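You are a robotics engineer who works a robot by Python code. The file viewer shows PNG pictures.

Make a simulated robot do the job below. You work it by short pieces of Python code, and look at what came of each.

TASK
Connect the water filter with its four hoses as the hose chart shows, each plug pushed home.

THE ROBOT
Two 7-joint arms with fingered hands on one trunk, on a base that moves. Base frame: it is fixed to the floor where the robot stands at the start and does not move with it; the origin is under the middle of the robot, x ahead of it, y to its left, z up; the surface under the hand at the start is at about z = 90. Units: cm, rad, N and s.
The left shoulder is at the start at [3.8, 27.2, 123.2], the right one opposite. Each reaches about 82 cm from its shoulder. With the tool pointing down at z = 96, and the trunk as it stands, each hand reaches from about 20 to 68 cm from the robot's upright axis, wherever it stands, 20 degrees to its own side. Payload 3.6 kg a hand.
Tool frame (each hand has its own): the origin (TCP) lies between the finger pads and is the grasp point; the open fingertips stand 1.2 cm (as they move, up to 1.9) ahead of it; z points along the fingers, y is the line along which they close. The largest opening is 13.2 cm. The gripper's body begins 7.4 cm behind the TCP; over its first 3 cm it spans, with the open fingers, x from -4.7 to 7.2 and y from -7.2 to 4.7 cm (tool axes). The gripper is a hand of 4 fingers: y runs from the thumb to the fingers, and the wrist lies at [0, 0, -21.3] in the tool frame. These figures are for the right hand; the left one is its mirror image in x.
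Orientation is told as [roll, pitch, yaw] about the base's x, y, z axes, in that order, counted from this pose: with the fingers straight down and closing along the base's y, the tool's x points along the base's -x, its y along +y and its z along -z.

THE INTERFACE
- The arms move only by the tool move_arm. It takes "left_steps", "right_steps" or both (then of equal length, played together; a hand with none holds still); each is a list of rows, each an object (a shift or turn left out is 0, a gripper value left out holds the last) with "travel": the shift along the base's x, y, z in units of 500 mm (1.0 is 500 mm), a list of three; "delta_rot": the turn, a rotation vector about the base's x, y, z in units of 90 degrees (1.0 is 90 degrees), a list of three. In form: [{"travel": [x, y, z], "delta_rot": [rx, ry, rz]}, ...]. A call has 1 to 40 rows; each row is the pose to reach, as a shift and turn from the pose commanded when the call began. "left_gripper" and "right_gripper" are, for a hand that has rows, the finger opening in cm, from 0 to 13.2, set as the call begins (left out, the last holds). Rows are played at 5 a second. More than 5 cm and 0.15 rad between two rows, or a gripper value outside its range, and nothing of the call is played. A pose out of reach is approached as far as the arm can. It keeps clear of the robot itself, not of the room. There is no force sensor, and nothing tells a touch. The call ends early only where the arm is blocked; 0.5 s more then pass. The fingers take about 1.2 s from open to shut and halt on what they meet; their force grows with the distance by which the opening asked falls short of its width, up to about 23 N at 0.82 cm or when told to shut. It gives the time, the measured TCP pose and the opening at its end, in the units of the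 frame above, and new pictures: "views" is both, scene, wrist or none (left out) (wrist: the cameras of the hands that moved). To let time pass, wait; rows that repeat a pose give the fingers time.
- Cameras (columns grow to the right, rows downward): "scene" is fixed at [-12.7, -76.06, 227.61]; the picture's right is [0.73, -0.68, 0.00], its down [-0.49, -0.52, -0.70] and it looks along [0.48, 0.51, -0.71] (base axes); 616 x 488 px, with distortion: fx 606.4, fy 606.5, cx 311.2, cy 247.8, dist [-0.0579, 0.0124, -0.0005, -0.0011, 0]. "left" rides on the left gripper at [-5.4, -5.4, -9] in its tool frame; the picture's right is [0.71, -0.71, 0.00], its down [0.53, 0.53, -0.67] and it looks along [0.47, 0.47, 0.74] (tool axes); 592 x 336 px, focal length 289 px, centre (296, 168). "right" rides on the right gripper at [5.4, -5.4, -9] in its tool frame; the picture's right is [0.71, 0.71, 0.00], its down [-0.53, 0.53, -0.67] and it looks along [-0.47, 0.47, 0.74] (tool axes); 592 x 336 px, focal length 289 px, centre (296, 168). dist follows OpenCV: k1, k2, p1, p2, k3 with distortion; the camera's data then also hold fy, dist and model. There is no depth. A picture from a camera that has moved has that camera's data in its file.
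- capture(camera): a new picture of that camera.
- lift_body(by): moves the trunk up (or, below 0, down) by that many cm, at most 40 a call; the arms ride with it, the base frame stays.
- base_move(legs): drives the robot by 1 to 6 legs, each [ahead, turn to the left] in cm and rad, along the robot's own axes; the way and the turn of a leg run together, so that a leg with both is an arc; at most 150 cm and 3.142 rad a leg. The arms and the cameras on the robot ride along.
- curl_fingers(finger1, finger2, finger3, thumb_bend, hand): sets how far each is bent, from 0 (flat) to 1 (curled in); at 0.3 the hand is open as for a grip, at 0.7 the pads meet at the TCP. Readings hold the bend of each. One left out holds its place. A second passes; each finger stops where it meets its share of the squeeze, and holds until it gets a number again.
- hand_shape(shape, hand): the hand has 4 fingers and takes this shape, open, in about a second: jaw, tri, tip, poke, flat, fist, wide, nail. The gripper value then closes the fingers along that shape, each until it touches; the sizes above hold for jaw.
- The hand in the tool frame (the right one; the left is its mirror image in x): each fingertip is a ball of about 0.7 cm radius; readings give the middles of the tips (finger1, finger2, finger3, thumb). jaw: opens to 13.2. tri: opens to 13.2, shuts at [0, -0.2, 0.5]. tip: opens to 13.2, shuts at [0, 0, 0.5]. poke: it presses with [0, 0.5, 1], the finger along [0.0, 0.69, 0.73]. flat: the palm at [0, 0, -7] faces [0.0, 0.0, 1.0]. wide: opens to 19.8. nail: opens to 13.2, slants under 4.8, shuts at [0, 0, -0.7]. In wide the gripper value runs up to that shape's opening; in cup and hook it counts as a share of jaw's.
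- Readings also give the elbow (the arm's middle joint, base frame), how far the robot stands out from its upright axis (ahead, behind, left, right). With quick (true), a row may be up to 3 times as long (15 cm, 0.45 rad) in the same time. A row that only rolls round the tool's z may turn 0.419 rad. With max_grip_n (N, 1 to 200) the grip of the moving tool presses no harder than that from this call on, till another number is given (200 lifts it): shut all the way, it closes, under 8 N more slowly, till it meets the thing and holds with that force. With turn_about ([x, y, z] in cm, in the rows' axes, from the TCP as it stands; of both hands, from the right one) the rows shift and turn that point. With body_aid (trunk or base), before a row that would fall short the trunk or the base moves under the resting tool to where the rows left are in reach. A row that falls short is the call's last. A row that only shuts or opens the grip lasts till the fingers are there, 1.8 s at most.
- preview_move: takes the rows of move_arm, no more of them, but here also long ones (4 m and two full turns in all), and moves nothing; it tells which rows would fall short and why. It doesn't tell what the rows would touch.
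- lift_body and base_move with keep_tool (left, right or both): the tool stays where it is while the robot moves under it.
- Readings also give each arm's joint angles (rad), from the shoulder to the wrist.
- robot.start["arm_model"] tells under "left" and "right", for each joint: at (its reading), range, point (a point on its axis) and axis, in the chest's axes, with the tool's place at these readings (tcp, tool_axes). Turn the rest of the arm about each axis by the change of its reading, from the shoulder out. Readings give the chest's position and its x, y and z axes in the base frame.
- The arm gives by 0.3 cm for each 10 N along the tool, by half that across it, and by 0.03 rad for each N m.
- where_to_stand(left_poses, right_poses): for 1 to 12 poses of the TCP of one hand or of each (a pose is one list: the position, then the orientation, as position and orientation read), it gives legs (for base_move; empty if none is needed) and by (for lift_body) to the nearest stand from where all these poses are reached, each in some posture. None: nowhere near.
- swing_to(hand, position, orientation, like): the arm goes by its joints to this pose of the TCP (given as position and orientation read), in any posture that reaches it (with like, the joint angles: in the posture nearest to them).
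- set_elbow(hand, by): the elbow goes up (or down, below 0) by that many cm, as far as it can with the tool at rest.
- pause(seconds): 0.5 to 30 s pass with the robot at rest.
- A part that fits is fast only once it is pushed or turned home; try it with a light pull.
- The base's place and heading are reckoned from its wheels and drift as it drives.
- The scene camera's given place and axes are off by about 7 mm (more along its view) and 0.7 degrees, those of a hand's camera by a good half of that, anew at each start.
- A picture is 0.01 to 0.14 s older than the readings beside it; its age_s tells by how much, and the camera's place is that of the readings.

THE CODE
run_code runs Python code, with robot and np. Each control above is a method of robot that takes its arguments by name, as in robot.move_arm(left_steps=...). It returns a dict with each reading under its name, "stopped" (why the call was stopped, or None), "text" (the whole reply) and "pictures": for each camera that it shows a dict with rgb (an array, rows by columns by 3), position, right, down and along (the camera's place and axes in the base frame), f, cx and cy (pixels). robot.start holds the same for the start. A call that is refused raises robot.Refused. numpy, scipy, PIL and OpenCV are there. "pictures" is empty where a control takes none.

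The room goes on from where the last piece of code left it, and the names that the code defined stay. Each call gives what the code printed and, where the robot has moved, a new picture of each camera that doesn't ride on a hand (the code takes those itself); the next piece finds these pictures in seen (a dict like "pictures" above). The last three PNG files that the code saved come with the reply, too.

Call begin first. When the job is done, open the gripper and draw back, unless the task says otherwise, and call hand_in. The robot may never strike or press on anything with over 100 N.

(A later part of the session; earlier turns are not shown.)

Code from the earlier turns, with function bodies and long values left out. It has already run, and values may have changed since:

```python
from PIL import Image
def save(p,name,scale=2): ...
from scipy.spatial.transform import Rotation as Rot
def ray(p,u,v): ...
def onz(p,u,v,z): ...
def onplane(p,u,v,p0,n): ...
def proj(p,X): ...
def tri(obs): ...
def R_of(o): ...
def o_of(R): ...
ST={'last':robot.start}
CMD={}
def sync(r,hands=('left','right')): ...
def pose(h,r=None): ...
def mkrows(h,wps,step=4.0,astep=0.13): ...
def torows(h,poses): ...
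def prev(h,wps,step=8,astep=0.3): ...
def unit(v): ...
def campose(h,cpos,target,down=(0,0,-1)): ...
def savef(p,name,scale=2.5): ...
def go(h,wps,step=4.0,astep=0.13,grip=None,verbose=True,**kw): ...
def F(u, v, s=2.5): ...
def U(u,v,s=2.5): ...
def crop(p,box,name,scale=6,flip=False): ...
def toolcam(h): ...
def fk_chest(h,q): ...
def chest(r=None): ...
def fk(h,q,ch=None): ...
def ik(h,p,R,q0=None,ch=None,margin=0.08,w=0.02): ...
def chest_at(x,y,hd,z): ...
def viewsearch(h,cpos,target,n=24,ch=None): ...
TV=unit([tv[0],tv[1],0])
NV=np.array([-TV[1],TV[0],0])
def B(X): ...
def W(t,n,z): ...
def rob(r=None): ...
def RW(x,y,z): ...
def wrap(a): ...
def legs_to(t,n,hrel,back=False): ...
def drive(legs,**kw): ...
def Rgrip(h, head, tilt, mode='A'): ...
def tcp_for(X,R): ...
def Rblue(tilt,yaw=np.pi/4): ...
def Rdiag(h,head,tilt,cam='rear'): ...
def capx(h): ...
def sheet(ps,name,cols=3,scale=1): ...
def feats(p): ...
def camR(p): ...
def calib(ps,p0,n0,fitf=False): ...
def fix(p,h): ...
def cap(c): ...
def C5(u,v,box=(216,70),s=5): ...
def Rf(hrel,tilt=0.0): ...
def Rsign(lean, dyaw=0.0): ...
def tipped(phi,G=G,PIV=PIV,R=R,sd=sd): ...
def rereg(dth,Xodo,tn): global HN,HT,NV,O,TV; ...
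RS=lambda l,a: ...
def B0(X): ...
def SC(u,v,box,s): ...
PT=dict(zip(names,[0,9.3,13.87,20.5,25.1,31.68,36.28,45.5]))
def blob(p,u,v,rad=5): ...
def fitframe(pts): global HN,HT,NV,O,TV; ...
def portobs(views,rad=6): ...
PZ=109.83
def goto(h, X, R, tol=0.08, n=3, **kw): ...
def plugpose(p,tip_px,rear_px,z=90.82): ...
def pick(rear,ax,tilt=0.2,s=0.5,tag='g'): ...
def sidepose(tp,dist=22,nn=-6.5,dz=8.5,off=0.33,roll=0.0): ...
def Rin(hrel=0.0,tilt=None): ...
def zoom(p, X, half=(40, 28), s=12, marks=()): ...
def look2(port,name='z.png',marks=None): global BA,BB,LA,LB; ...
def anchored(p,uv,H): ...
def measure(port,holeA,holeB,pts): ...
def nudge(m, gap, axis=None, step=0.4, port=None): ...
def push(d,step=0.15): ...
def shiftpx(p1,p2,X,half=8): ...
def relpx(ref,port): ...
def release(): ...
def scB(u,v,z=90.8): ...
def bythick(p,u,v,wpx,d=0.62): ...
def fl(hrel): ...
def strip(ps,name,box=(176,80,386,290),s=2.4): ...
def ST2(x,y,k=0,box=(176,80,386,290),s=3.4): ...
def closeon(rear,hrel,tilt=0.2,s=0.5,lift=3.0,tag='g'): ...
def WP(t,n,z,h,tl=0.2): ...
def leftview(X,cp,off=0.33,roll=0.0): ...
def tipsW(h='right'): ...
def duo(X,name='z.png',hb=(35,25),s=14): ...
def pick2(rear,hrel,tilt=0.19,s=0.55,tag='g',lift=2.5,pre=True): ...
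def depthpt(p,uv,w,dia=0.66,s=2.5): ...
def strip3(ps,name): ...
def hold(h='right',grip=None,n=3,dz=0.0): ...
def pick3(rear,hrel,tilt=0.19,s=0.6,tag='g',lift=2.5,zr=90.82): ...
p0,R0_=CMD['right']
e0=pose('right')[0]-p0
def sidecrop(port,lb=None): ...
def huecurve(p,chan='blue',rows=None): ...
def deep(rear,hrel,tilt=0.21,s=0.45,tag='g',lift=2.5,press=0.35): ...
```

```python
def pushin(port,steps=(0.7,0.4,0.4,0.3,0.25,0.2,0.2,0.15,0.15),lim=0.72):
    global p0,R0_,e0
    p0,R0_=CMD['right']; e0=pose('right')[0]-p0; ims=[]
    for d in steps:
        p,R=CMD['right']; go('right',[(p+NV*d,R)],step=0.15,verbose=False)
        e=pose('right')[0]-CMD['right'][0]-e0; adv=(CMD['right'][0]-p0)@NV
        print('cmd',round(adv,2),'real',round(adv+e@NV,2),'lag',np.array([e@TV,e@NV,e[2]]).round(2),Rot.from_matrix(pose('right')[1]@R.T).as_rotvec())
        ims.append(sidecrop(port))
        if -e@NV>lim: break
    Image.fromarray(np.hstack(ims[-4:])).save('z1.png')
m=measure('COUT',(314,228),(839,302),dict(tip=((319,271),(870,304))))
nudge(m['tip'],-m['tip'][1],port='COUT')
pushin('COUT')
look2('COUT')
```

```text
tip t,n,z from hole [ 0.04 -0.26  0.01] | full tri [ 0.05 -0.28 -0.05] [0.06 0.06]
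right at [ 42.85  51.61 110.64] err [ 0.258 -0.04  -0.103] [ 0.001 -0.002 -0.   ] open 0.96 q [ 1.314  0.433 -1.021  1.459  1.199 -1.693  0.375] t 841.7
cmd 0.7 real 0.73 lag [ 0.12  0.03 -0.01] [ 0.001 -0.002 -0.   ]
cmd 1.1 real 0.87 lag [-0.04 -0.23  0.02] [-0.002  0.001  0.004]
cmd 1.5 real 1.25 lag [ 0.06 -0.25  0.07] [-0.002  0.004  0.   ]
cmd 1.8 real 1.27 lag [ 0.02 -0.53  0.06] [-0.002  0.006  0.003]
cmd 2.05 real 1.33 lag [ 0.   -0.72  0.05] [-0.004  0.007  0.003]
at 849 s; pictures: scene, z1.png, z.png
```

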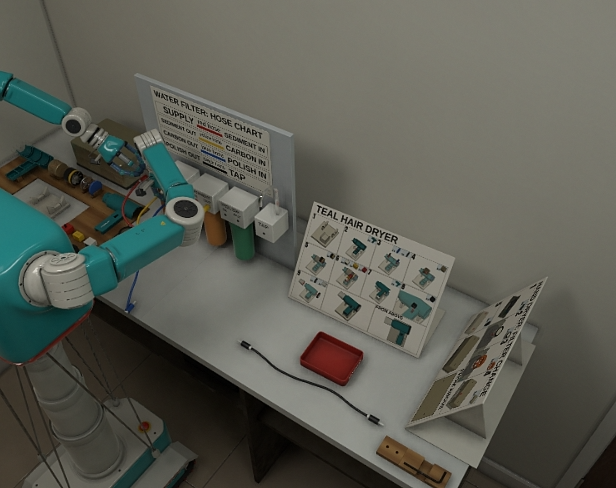

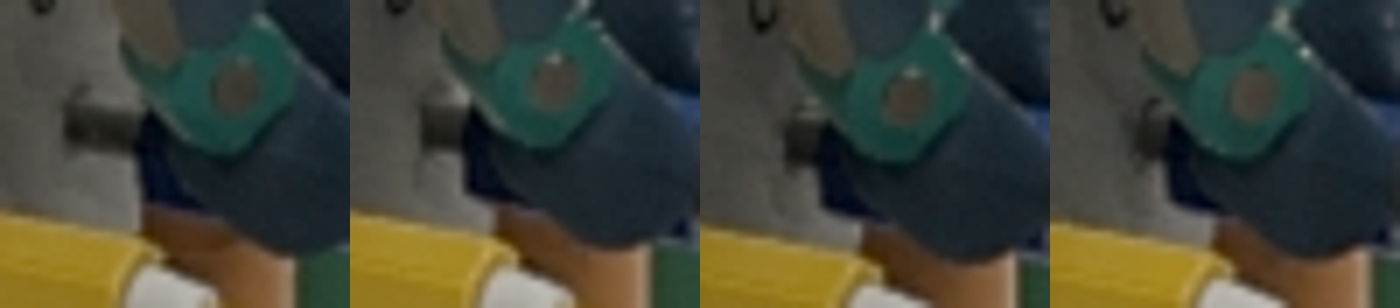

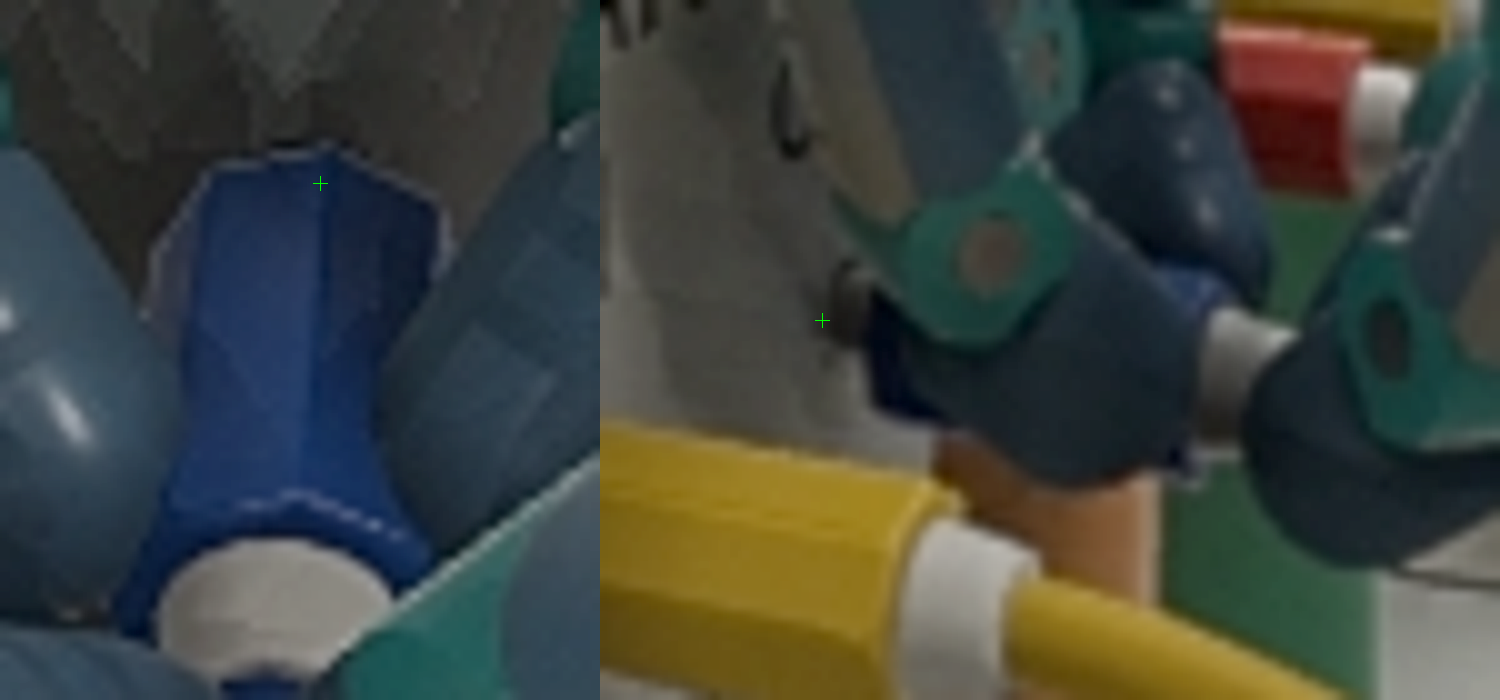

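```python
def pushmore(port,steps,lim=0.9):
    ims=[sidecrop(port)]
    for d in steps:
        p,R=CMD['right']; go('right',[(p+NV*d,R)],step=0.15,verbose=False)
        e=pose('right')[0]-CMD['right'][0]-e0; adv=(CMD['right'][0]-p0)@NV
        print('cmd',round(adv,2),'real',round(adv+e@NV,2),'lag',np.array([e@TV,e@NV,e[2]]).round(2),Rot.from_matrix(pose('right')[1]@R.T).as_rotvec())
        ims.append(sidecrop(port))
        if -e@NV>lim: break
    Image.fromarray(np.hstack(ims[-4:])).save('z1.png')
pushmore('COUT',(0.15,0.15,0.15),lim=0.88)
look2('COUT')
```

```text
cmd 2.2 real 1.59 lag [-0.05 -0.61 -0.01] [-0.003  0.008  0.005]
cmd 2.35 real 1.51 lag [ 0.06 -0.84  0.04] [-0.005  0.01   0.006]
cmd 2.5 real 1.85 lag [-0.09 -0.65 -0.06] [-0.005  0.01   0.004]
at 854 s; pictures: scene, z1.png, z.png
```

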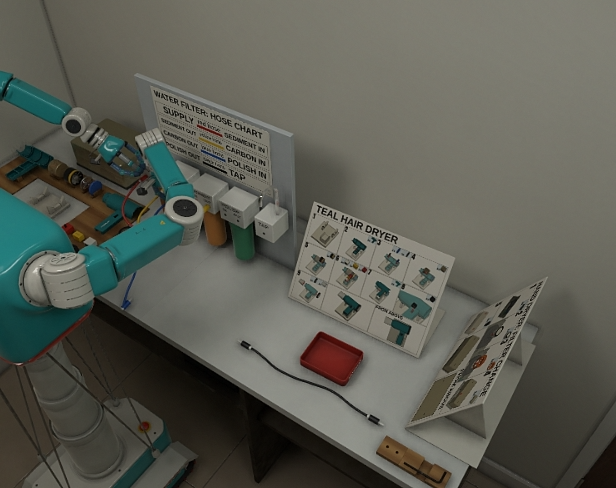

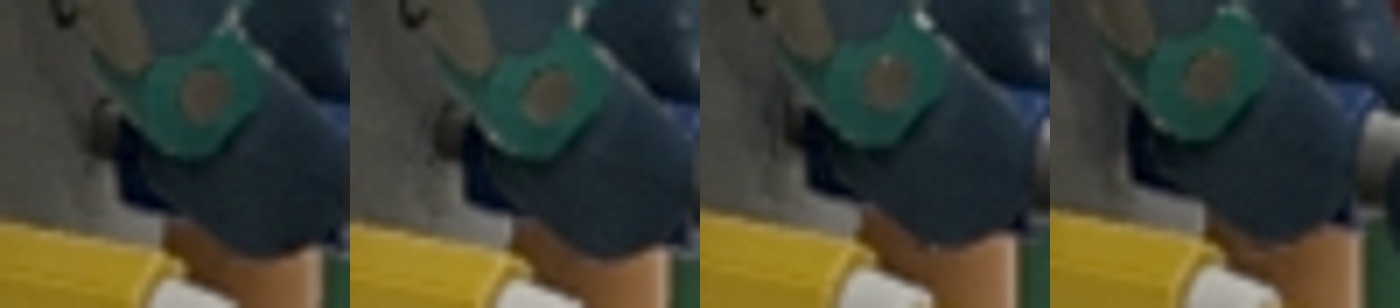

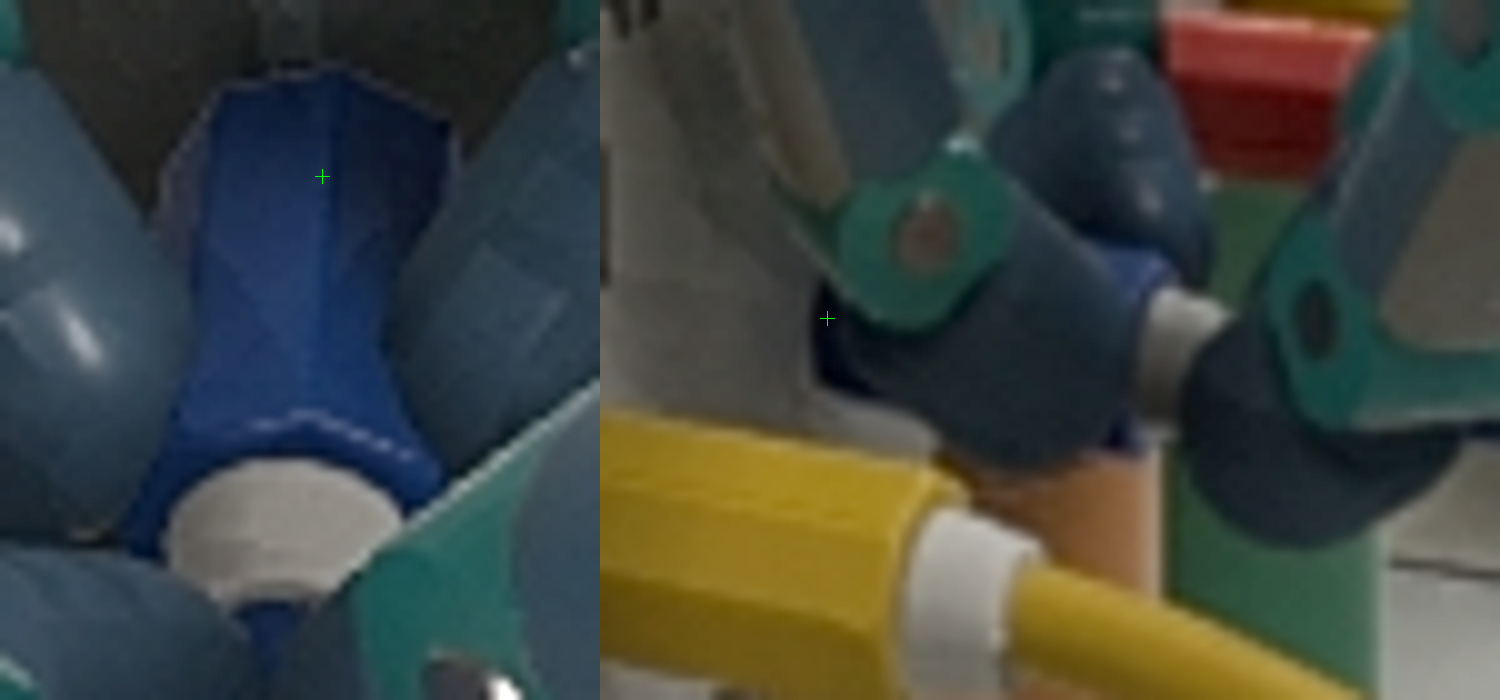

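```python
pushmore('COUT',(0.13,-0.75,-0.3),lim=0.95)
release()
look2('COUT')
```

```text
cmd 2.63 real 2.06 lag [-0.07 -0.57 -0.07] [-0.004  0.009  0.004]
cmd 1.88 real 2.03 lag [-0.06  0.15 -0.08] [ 0.002 -0.001  0.002]
cmd 1.58 real 1.98 lag [-0.03  0.4  -0.09] [ 0.001 -0.003  0.   ]
right at [ 41.12  51.11 117.66] err [ 0.491 -0.067 -0.083] [0.001 0.    0.003] open 3.61 q [ 1.438  0.492 -0.997  1.541  1.346 -1.773  0.45 ] t 863.6
at 864 s; pictures: scene, z1.png, z.png
```

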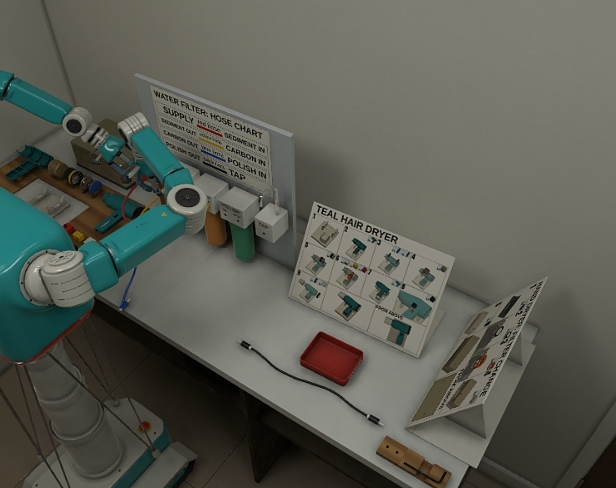

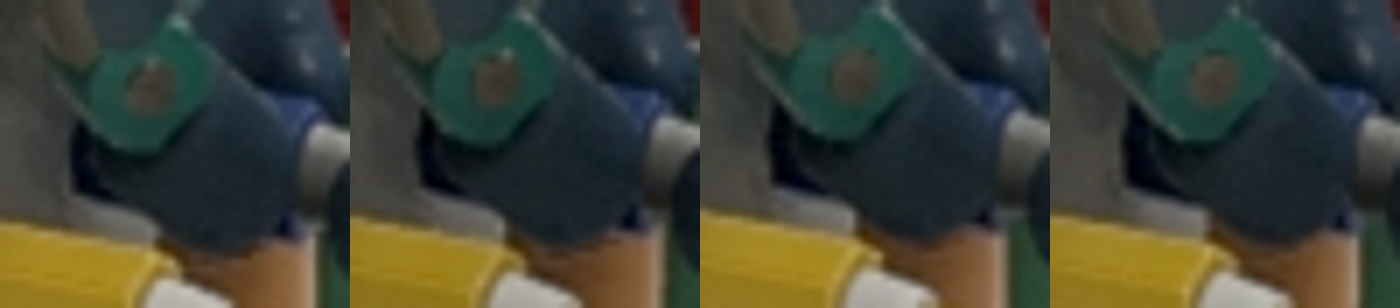

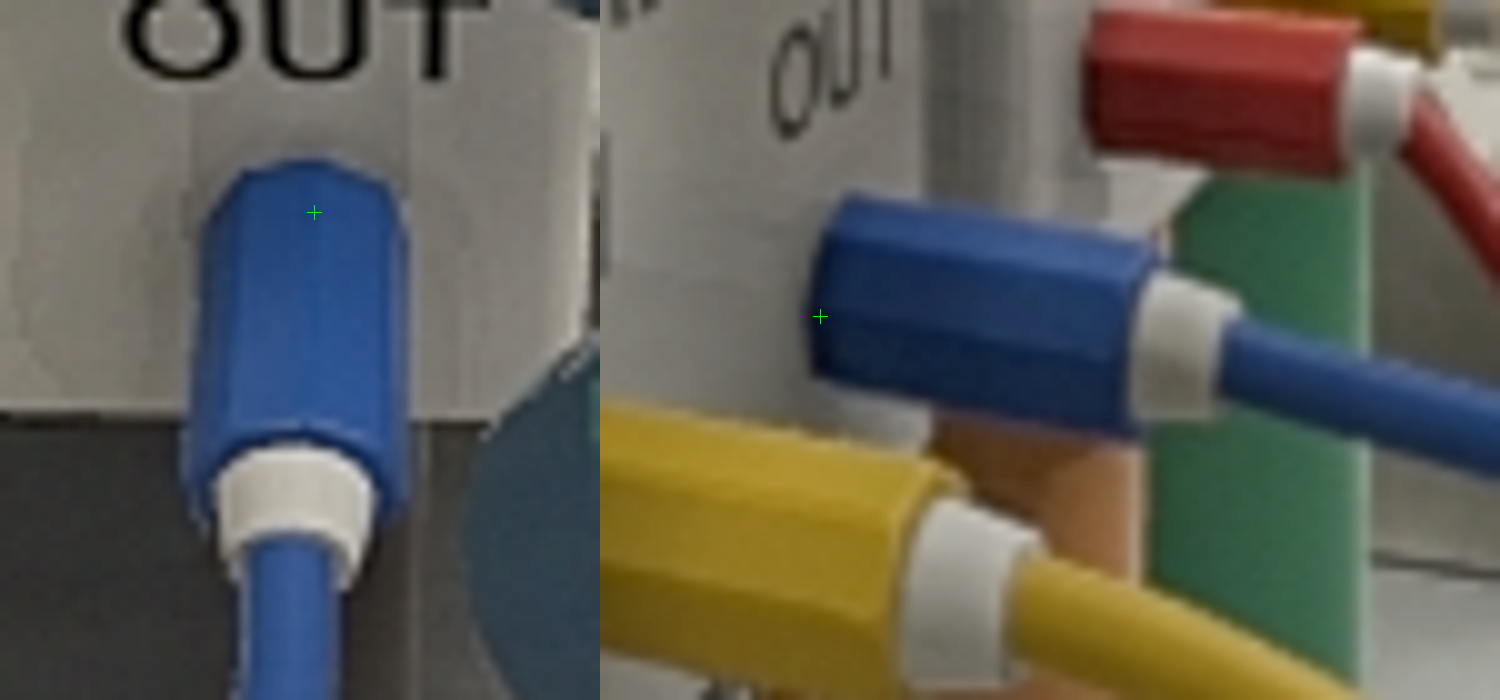

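```python
pl,Rl=CMD['left']
go('left',[(pl+[0,0,4],Rl),(pl-NV*3-TV*6+[0,0,7],Rl)],step=2.5)
go('right',[WP(15,-16,119,0,0.1),WP(16,-24,115,0,0.0)],step=2.5,grip=6)
a=cap('right'); savef(a,'r.png')
sc=cap('scene'); Image.fromarray(np.asarray(sc['rgb'])[230:350,80:200].astype(np.uint8)).resize((840,840),Image.BICUBIC).save('s.png')
```

```text
left at [ 36.55  66.88 124.48] err [ 0.411  0.211 -0.213] [0.004 0.002 0.003] open 0.37 q [ 2.009  1.169 -1.937  1.969  2.283 -0.401 -1.182] t 865.5
right at [ 25.47  45.25 115.41] err [ 0.266 -0.011 -0.09 ] [ 0.003  0.003 -0.002] open 5.98 q [ 1.401  0.637 -1.073  2.117  1.606 -1.733  0.953] t 867.5
at 867 s; pictures: scene, r.png, s.png
```

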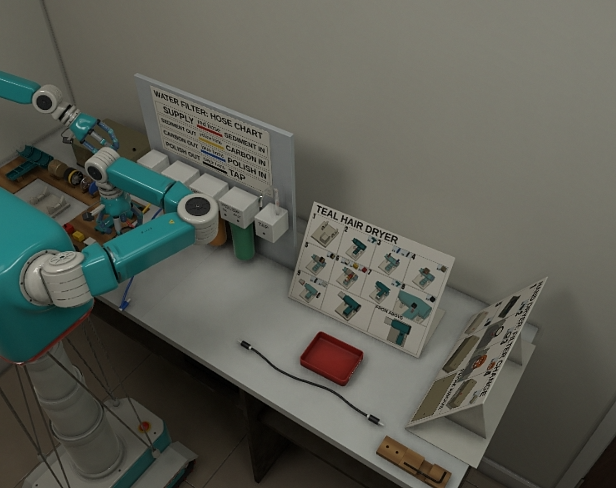

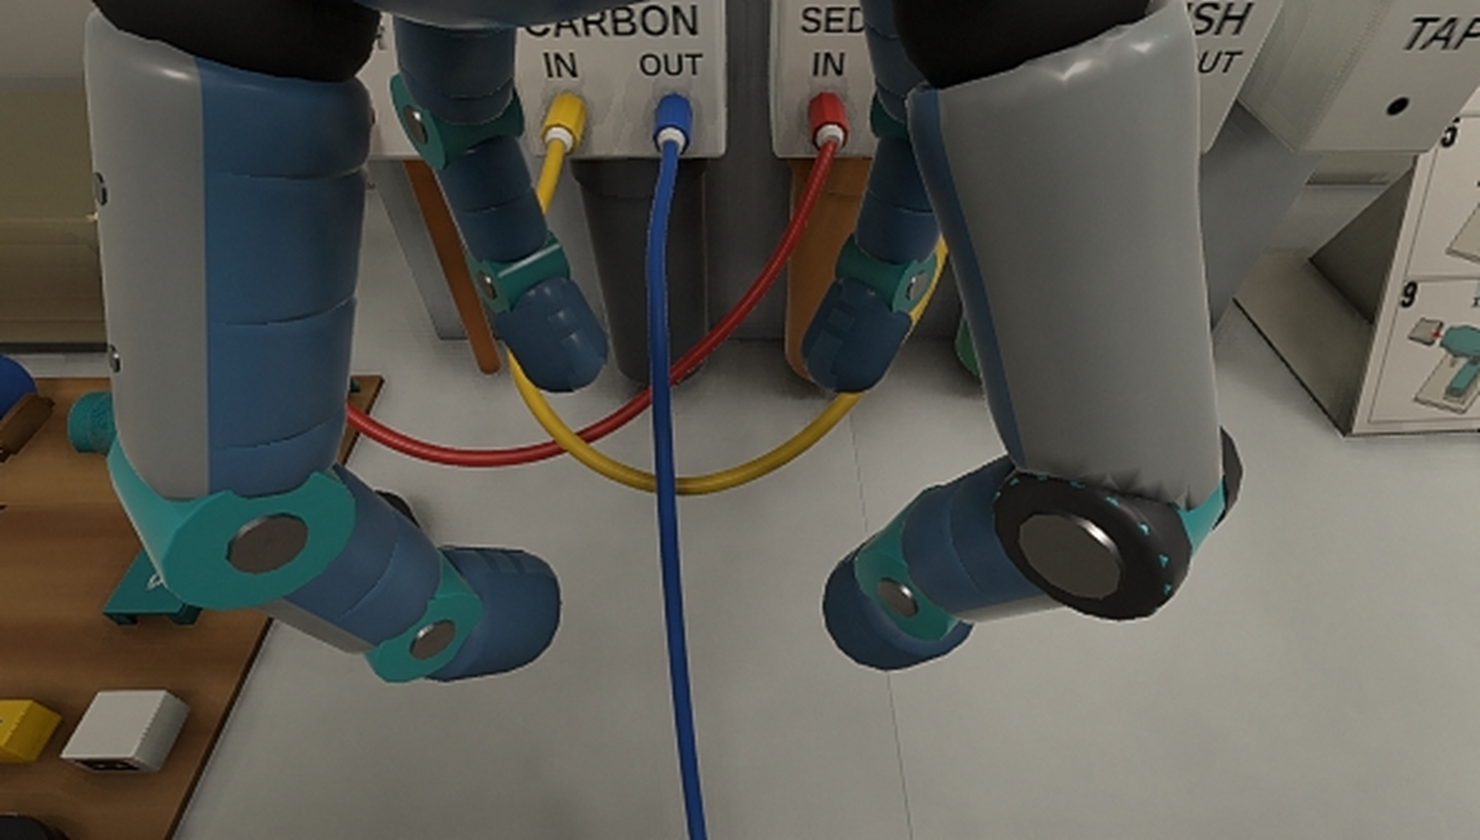

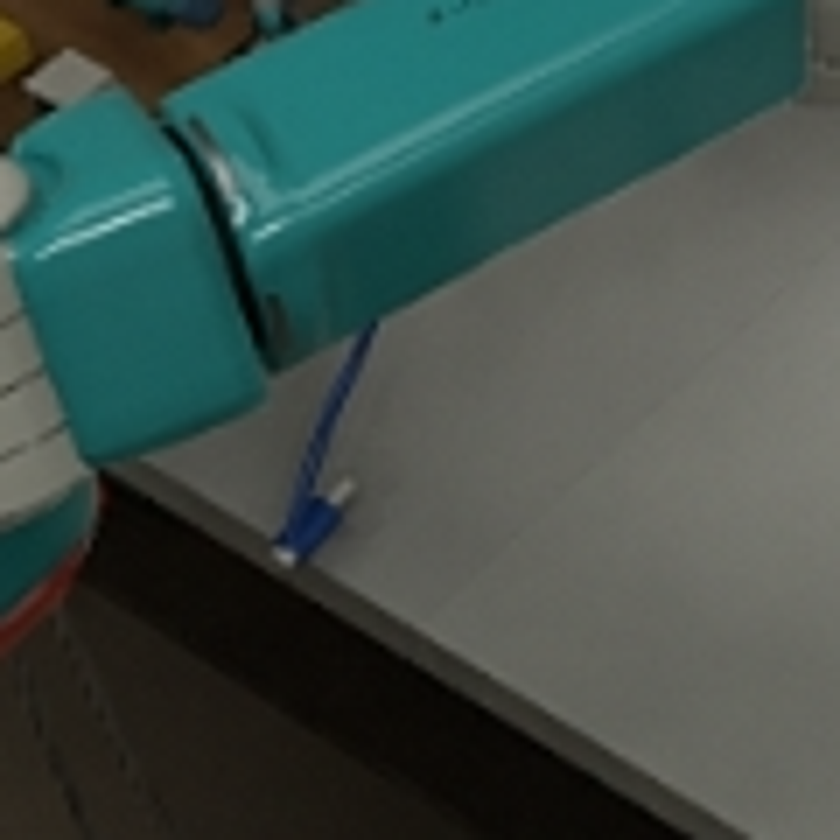

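```python
x=prev('right',[WP(13,-28,104,0,-0.1),WP(19,-28,104,0,-0.1)])
go('right',[WP(13,-28,104,0,-0.1)],step=2.0); a1=cap('right'); savef(a1,'r1.png')
go('right',[WP(18,-28,104,0,-0.1)],step=2.0); a2=cap('right'); savef(a2,'r2.png')
def curve2(a1,a2,mask,rows,xr=(200,420)):
    def cv(p,rows):
        m=mask(np.asarray(p['rgb']).astype(float)); out=[]
        for v in rows:
            xs=np.where(m[v])[0]; xs=xs[(xs>xr[0])&(xs<xr[1])]
            if len(xs)>=4: out.append((np.median(xs),v,len(xs)))
        return out
    c1=cv(a1,rows); c2=cv(a2,range(0,200))
    for u,v,w in c1:
        best=None
        for u2,v2,w2 in c2:
            if abs(v2-v)>25: continue
            X,e=tri([(a1,u,v),(a2,u2,v2)])
            if best is None or e.sum()<best[1]: best=(X,e.sum())
        if best: print(round(u,1),v,w,B(best[0]).round(2),round(best[1],2))
bluem=lambda im:(im[...,2]>im[...,0]*2.2)&(im[...,2]>im[...,1]*1.55)&(im[...,2]>35)
curve2(a1,a2,bluem,range(2,170,10))
```

```text
every row is in reach
right fingertips at the last pose, as now bent (base frame): [[19.2, 43.2, 104.0], [24.2, 44.4, 103.6], [25.3, 39.5, 103.5], [20.4, 38.2, 104.1]]
right at [ 20.94  47.35 104.32] err [ 0.278  0.097 -0.178] [-0.002 -0.002  0.002] open 5.98 q [ 1.23   0.485 -1.272  2.068  1.401 -1.616  0.997] t 869.3
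right at [ 22.02  42.29 104.39] err [ 0.188 -0.102 -0.108] [-0.001 -0.003  0.002] open 5.98 q [ 1.203  0.656 -1.269  2.194  1.419 -1.59   0.953] t 870.3
246.5 2 12 [ 17.03 -31.66  90.97] 0.01
250.5 12 14 [ 16.96 -30.89  89.92] 0.01
251.0 22 13 [ 16.7  -30.58  91.92] 0.01
256.5 32 8 [ 16.3  -30.05  92.47] 0.01
259.5 42 8 [ 16.1  -29.5   92.87] 0.01
261.5 52 8 [ 15.96 -28.95  93.26] 0.01
264.5 62 8 [ 15.79 -28.32  93.39] 0.01
266.5 72 8 [ 15.65 -27.76  93.79] 0.01
268.0 82 7 [ 15.54 -27.2   94.2 ] 0.02
270.0 92 7 [ 15.43 -26.54  94.34] 0.02
272.0 102 7 [ 15.3  -25.91  94.62] 0.02
273.0 112 6 [ 15.22 -25.4   95.16] 0.02
274.5 122 8 [ 15.12 -24.76  95.45] 0.02
276.0 132 7 [ 15.02 -24.19  95.86] 0.02
277.0 142 7 [ 14.94 -23.69  96.4 ] 0.02
278.0 152 7 [ 14.86 -23.19  96.93] 0.02
279.0 162 7 [ 14.79 -22.63  97.34] 0.02
at 870 s; pictures: scene, r1.png, r2.png
```

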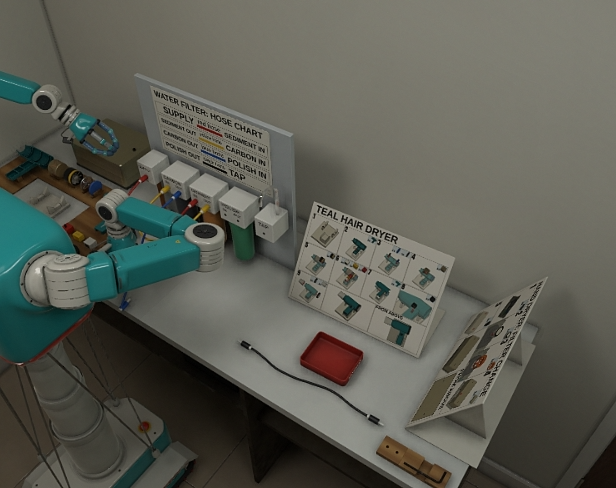

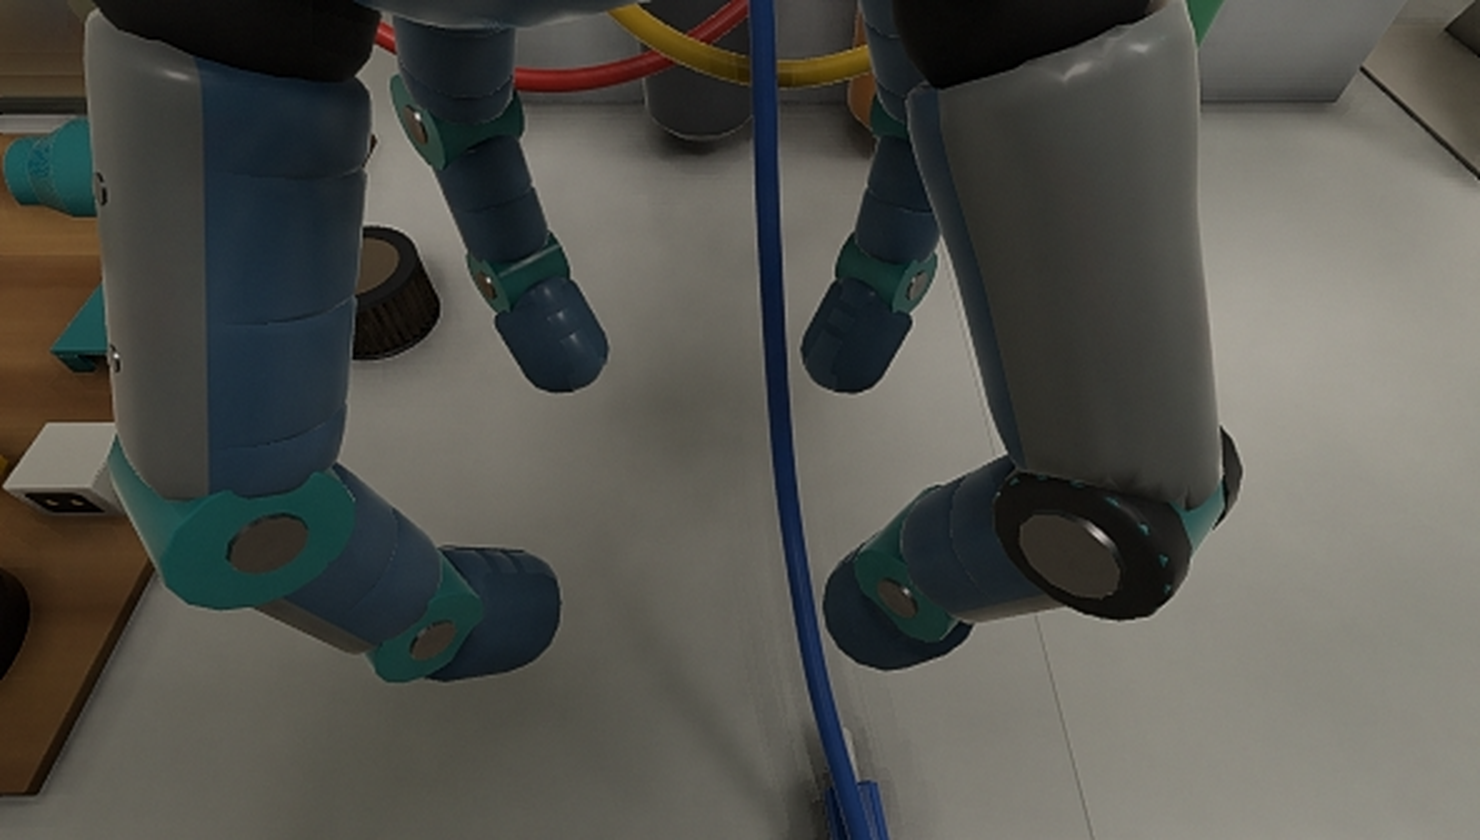

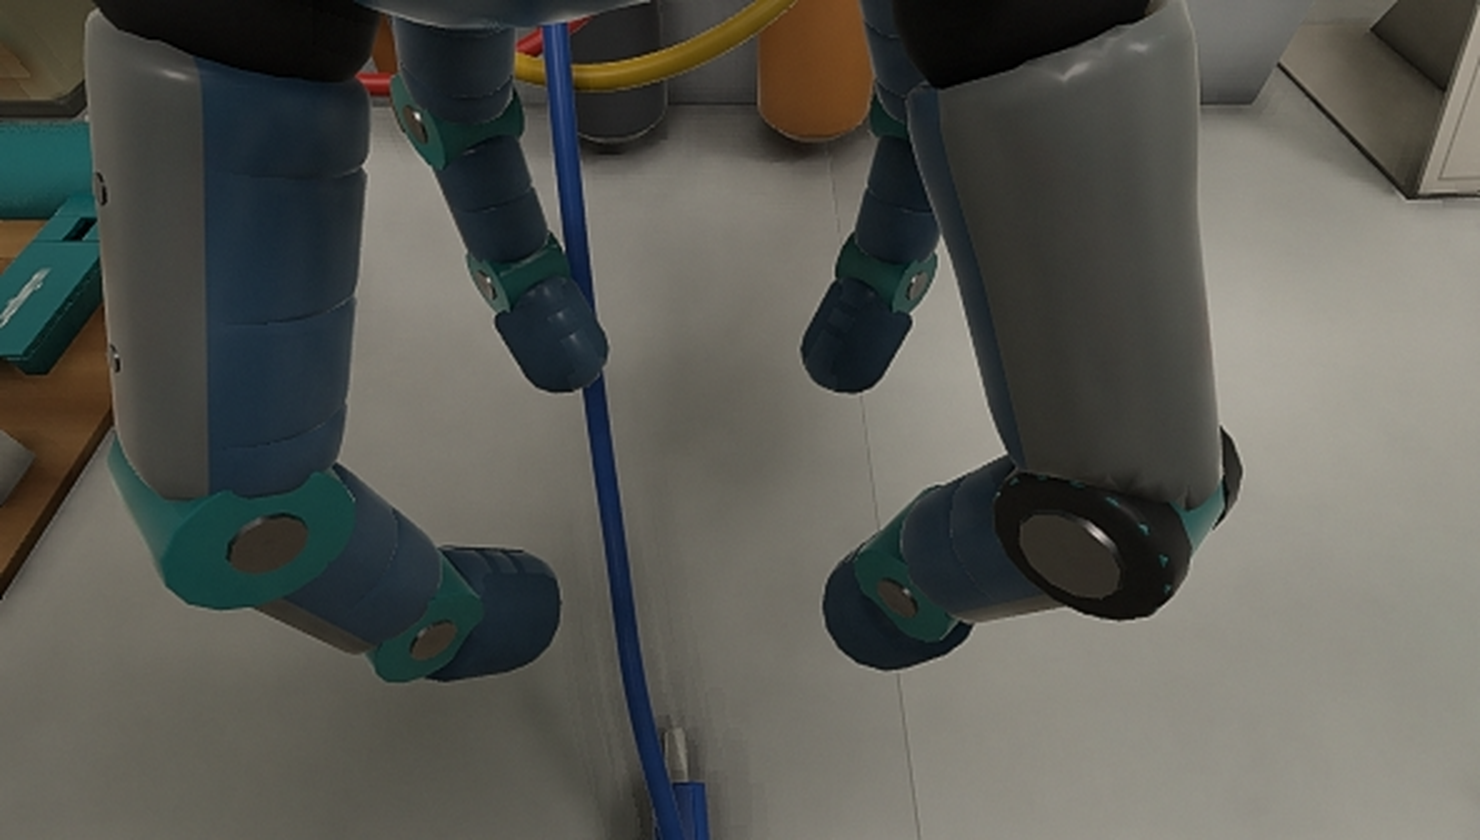

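```python
R=Rin(0.2,0.3)
x=prev('right',[WP(15.45,-27,100,0.2,0.3),WP(15.45,-26.8,94.05,0.2,0.3)])
if 'every row' in x['text']:
    goto('right',W(15.45,-27,99),R,step=1.5,grip=3.0,n=1)
    goto('right',W(15.45,-26.8,94.05),R,step=0.8,n=1)
    a=cap('right'); savef(a,'r.png')
```

```text
every row is in reach
right fingertips at the last pose, as now bent (base frame): [[19.4, 46.4, 93.1], [23.8, 48.4, 94.7], [25.9, 43.8, 94.6], [21.5, 41.7, 93.1]]
right tips at [ 15.558 -26.979  98.943] err [ 0.045 -0.101 -0.058] ang [ 0.    -0.002  0.001] open 3.05 q [ 1.18  0.54 -1.52  2.31  0.83 -1.59  1.02] t 872.0
right tips at [ 15.479 -26.633  94.092] err [0.17  0.012 0.042] ang [-0.002  0.002 -0.002] open 3.05 q [ 1.09  0.52 -1.61  2.21  0.7  -1.52  0.99] t 874.3
at 874 s; pictures: scene, r.png
```

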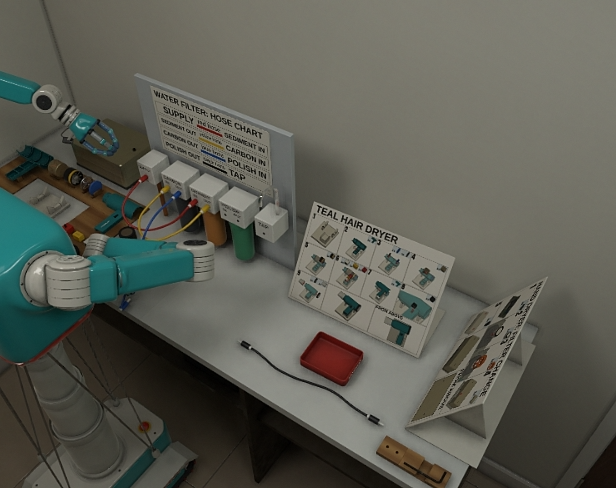

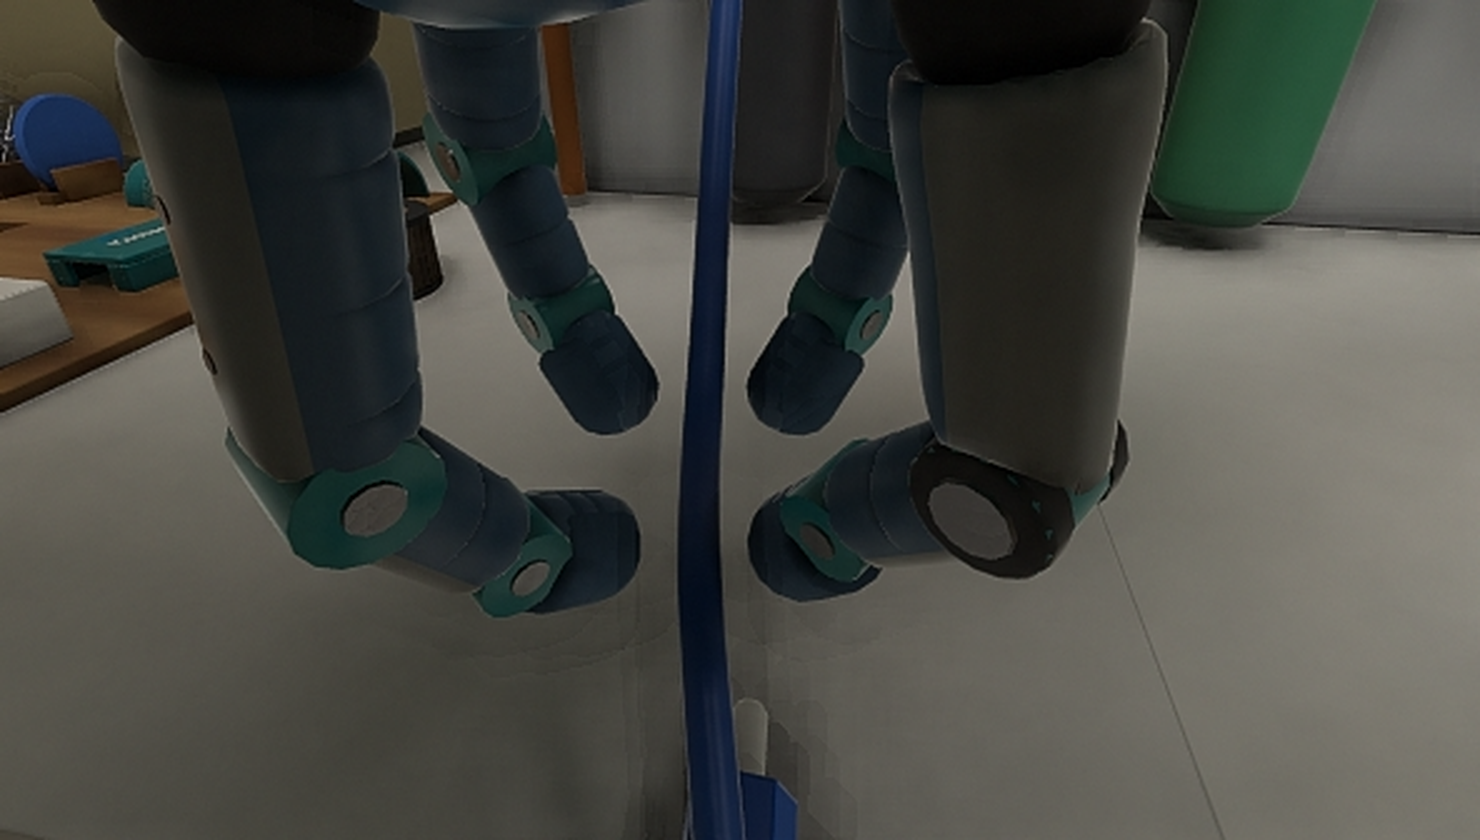

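```python
hold(grip=0,n=6); print(ST['last']['right_fingertips'])
go('right',[WP(15.5,-26.3,101.5,0.2,0.25)],step=0.8)
go('right',[WP(24,-25,102,0.5,0.25),WP(32.5,-20.3,101.5,0.85,0.25)],step=1.0,astep=0.06)
p,R_=leftview(W(33,-21,94),W(-2,-22,119),off=0.42); print(B(p))
x=prev('left',[(p,R_)]); go('left',[(p,R_)],step=2.5)
b=cap('left'); savef(b,'l.png')
```

```text
[[0.4, -0.03, 0.83], [-0.05, 0.48, 0.58], [-0.25, 0.04, 0.79], [0.03, -0.63, 0.44]]
right at [ 22.94  45.13 101.86] err [ 0.201 -0.026 -0.124] [ 0.001 -0.001  0.   ] open 0.0 q [ 1.213  0.567 -1.447  2.292  0.958 -1.585  0.97 ] t 879.2
right at [ 32.77  29.92 101.89] err [ 0.163 -0.056 -0.094] [-0.001  0.001  0.001] open 0.0 q [ 1.189  1.285 -1.517  2.281  1.197 -0.995 -0.304] t 883.6
[  9.493 -21.672 116.333]
every row is in reach
left fingertips at the last pose, as now bent (base frame): [[25.8, 52.3, 115.3], [26.0, 51.3, 116.1], [27.3, 51.7, 116.1], [27.0, 52.7, 115.3]]
left at [ 26.51  52.31 116.1 ] err [ 0.565  0.178 -0.233] [ 0.    -0.002  0.004] open 0.37 q [ 2.142  0.73  -2.058  2.126  2.133 -0.199 -1.007] t 886.0
at 886 s; pictures: scene, l.png
```

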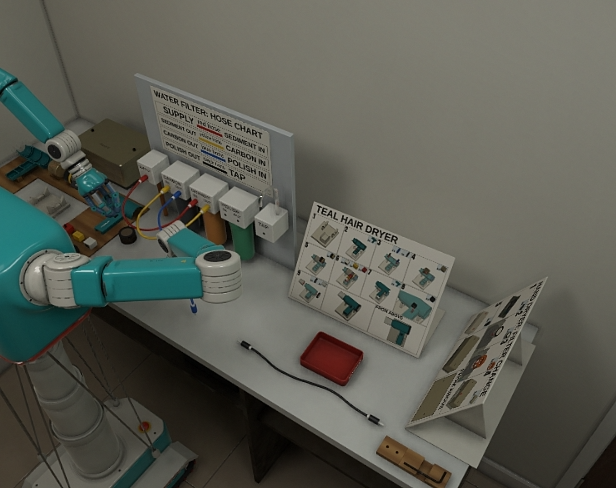

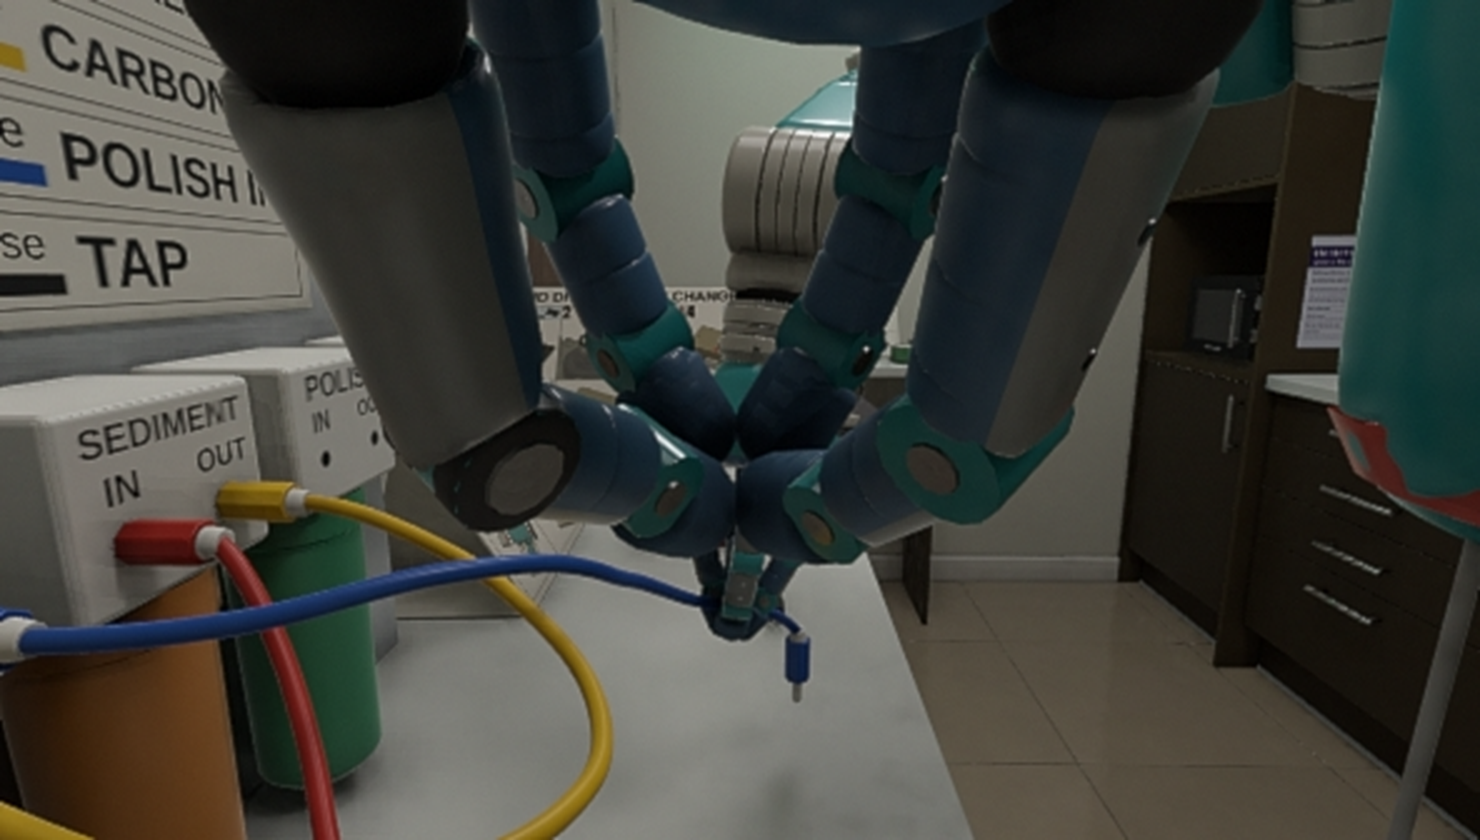

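```python
go('right',[WP(32.7,-20.2,98,0.85,0.25),WP(31.5,-19,95.2,0.85,0.25)],step=0.6)
b=cap('left'); zb,_=zoom(b,W(34,-22,93),half=(60,40),s=6); ims=[zb]
go('right',[WP(30.5,-18,92.8,0.85,0.25)],step=0.5)
b=cap('left'); zb,_=zoom(b,W(34,-22,93),half=(60,40),s=6); ims.append(zb)
Image.fromarray(np.hstack(ims)).save('l.png')
a=cap('right'); savef(a,'r.png')
```

```text
right at [33.89 31.29 95.48] err [ 0.253  0.037 -0.204] [-0.001  0.001  0.001] open 0.0 q [ 1.093  1.143 -1.574  2.129  1.058 -0.929 -0.281] t 889.3
right at [34.65 32.43 93.03] err [ 0.275 -0.029 -0.254] [-0.001  0.001  0.001] open 0.0 q [ 1.065  1.068 -1.581  2.044  1.026 -0.909 -0.281] t 891.5
at 892 s; pictures: scene, l.png, r.png
```

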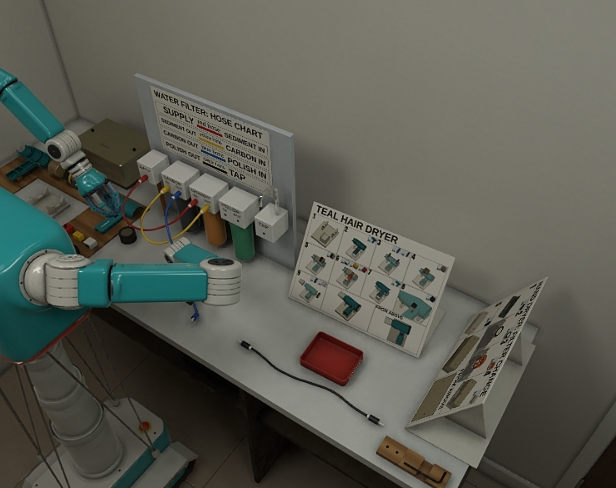

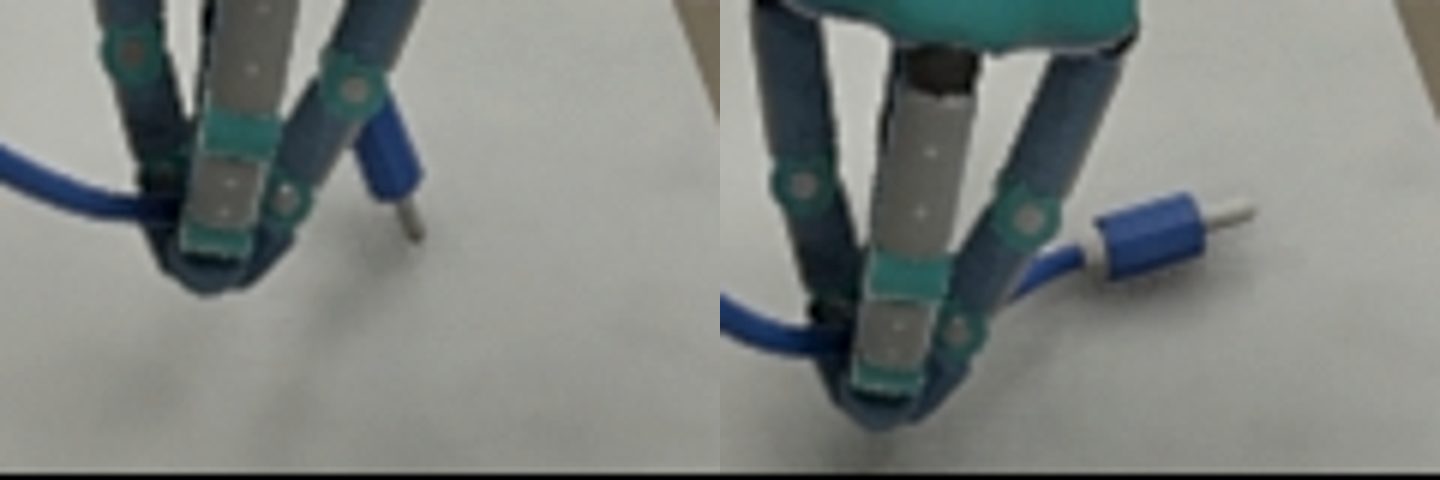

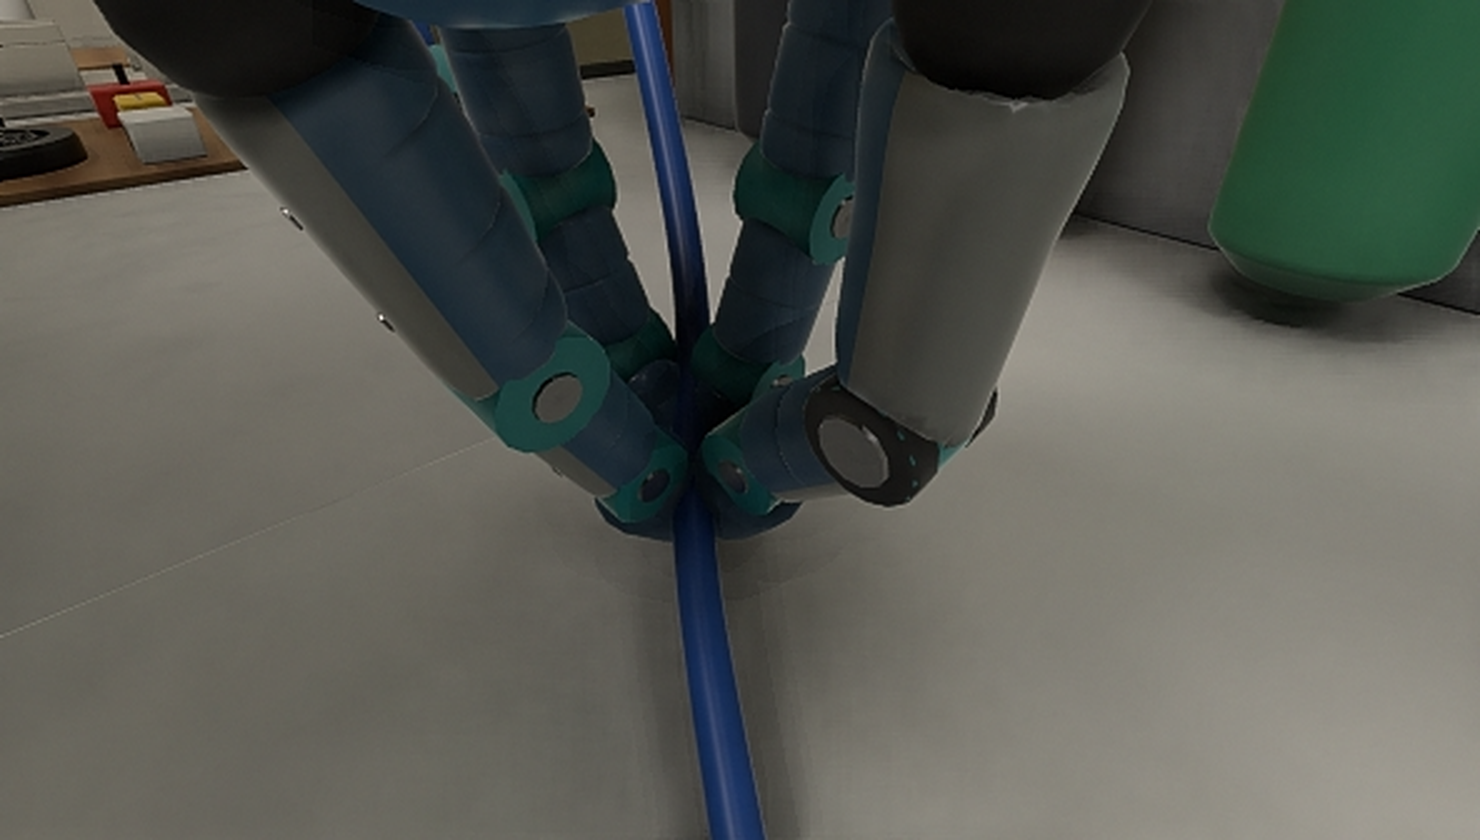

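```python
hold(grip=4.0,n=5)
go('right',[WP(32,-19.5,97,0.85,0.2),WP(36,-22,101,0.85,0.1)],step=1.2)
b=cap('left'); savef(b,'l.png')
wps=[WP(38,-23,101,0,0.1),WP(38,-23.5,101,-1.2,0.1),WP(37,-23.5,98,-2.2,0.19)]
x=prev('right',wps)
```

```text
right at [ 32.04  26.13 101.34] err [ 0.232 -0.111 -0.158] [-0.001 -0.003 -0.001] open 3.97 q [ 1.236  1.316 -1.574  2.269  1.295 -1.087 -0.375] t 899.2
every row is in reach
right fingertips at the last pose, as now bent (base frame): [[33.4, 25.9, 97.5], [31.9, 22.6, 98.2], [28.4, 23.9, 98.1], [29.8, 27.4, 97.5]]
at 900 s; pictures: scene, l.png
```

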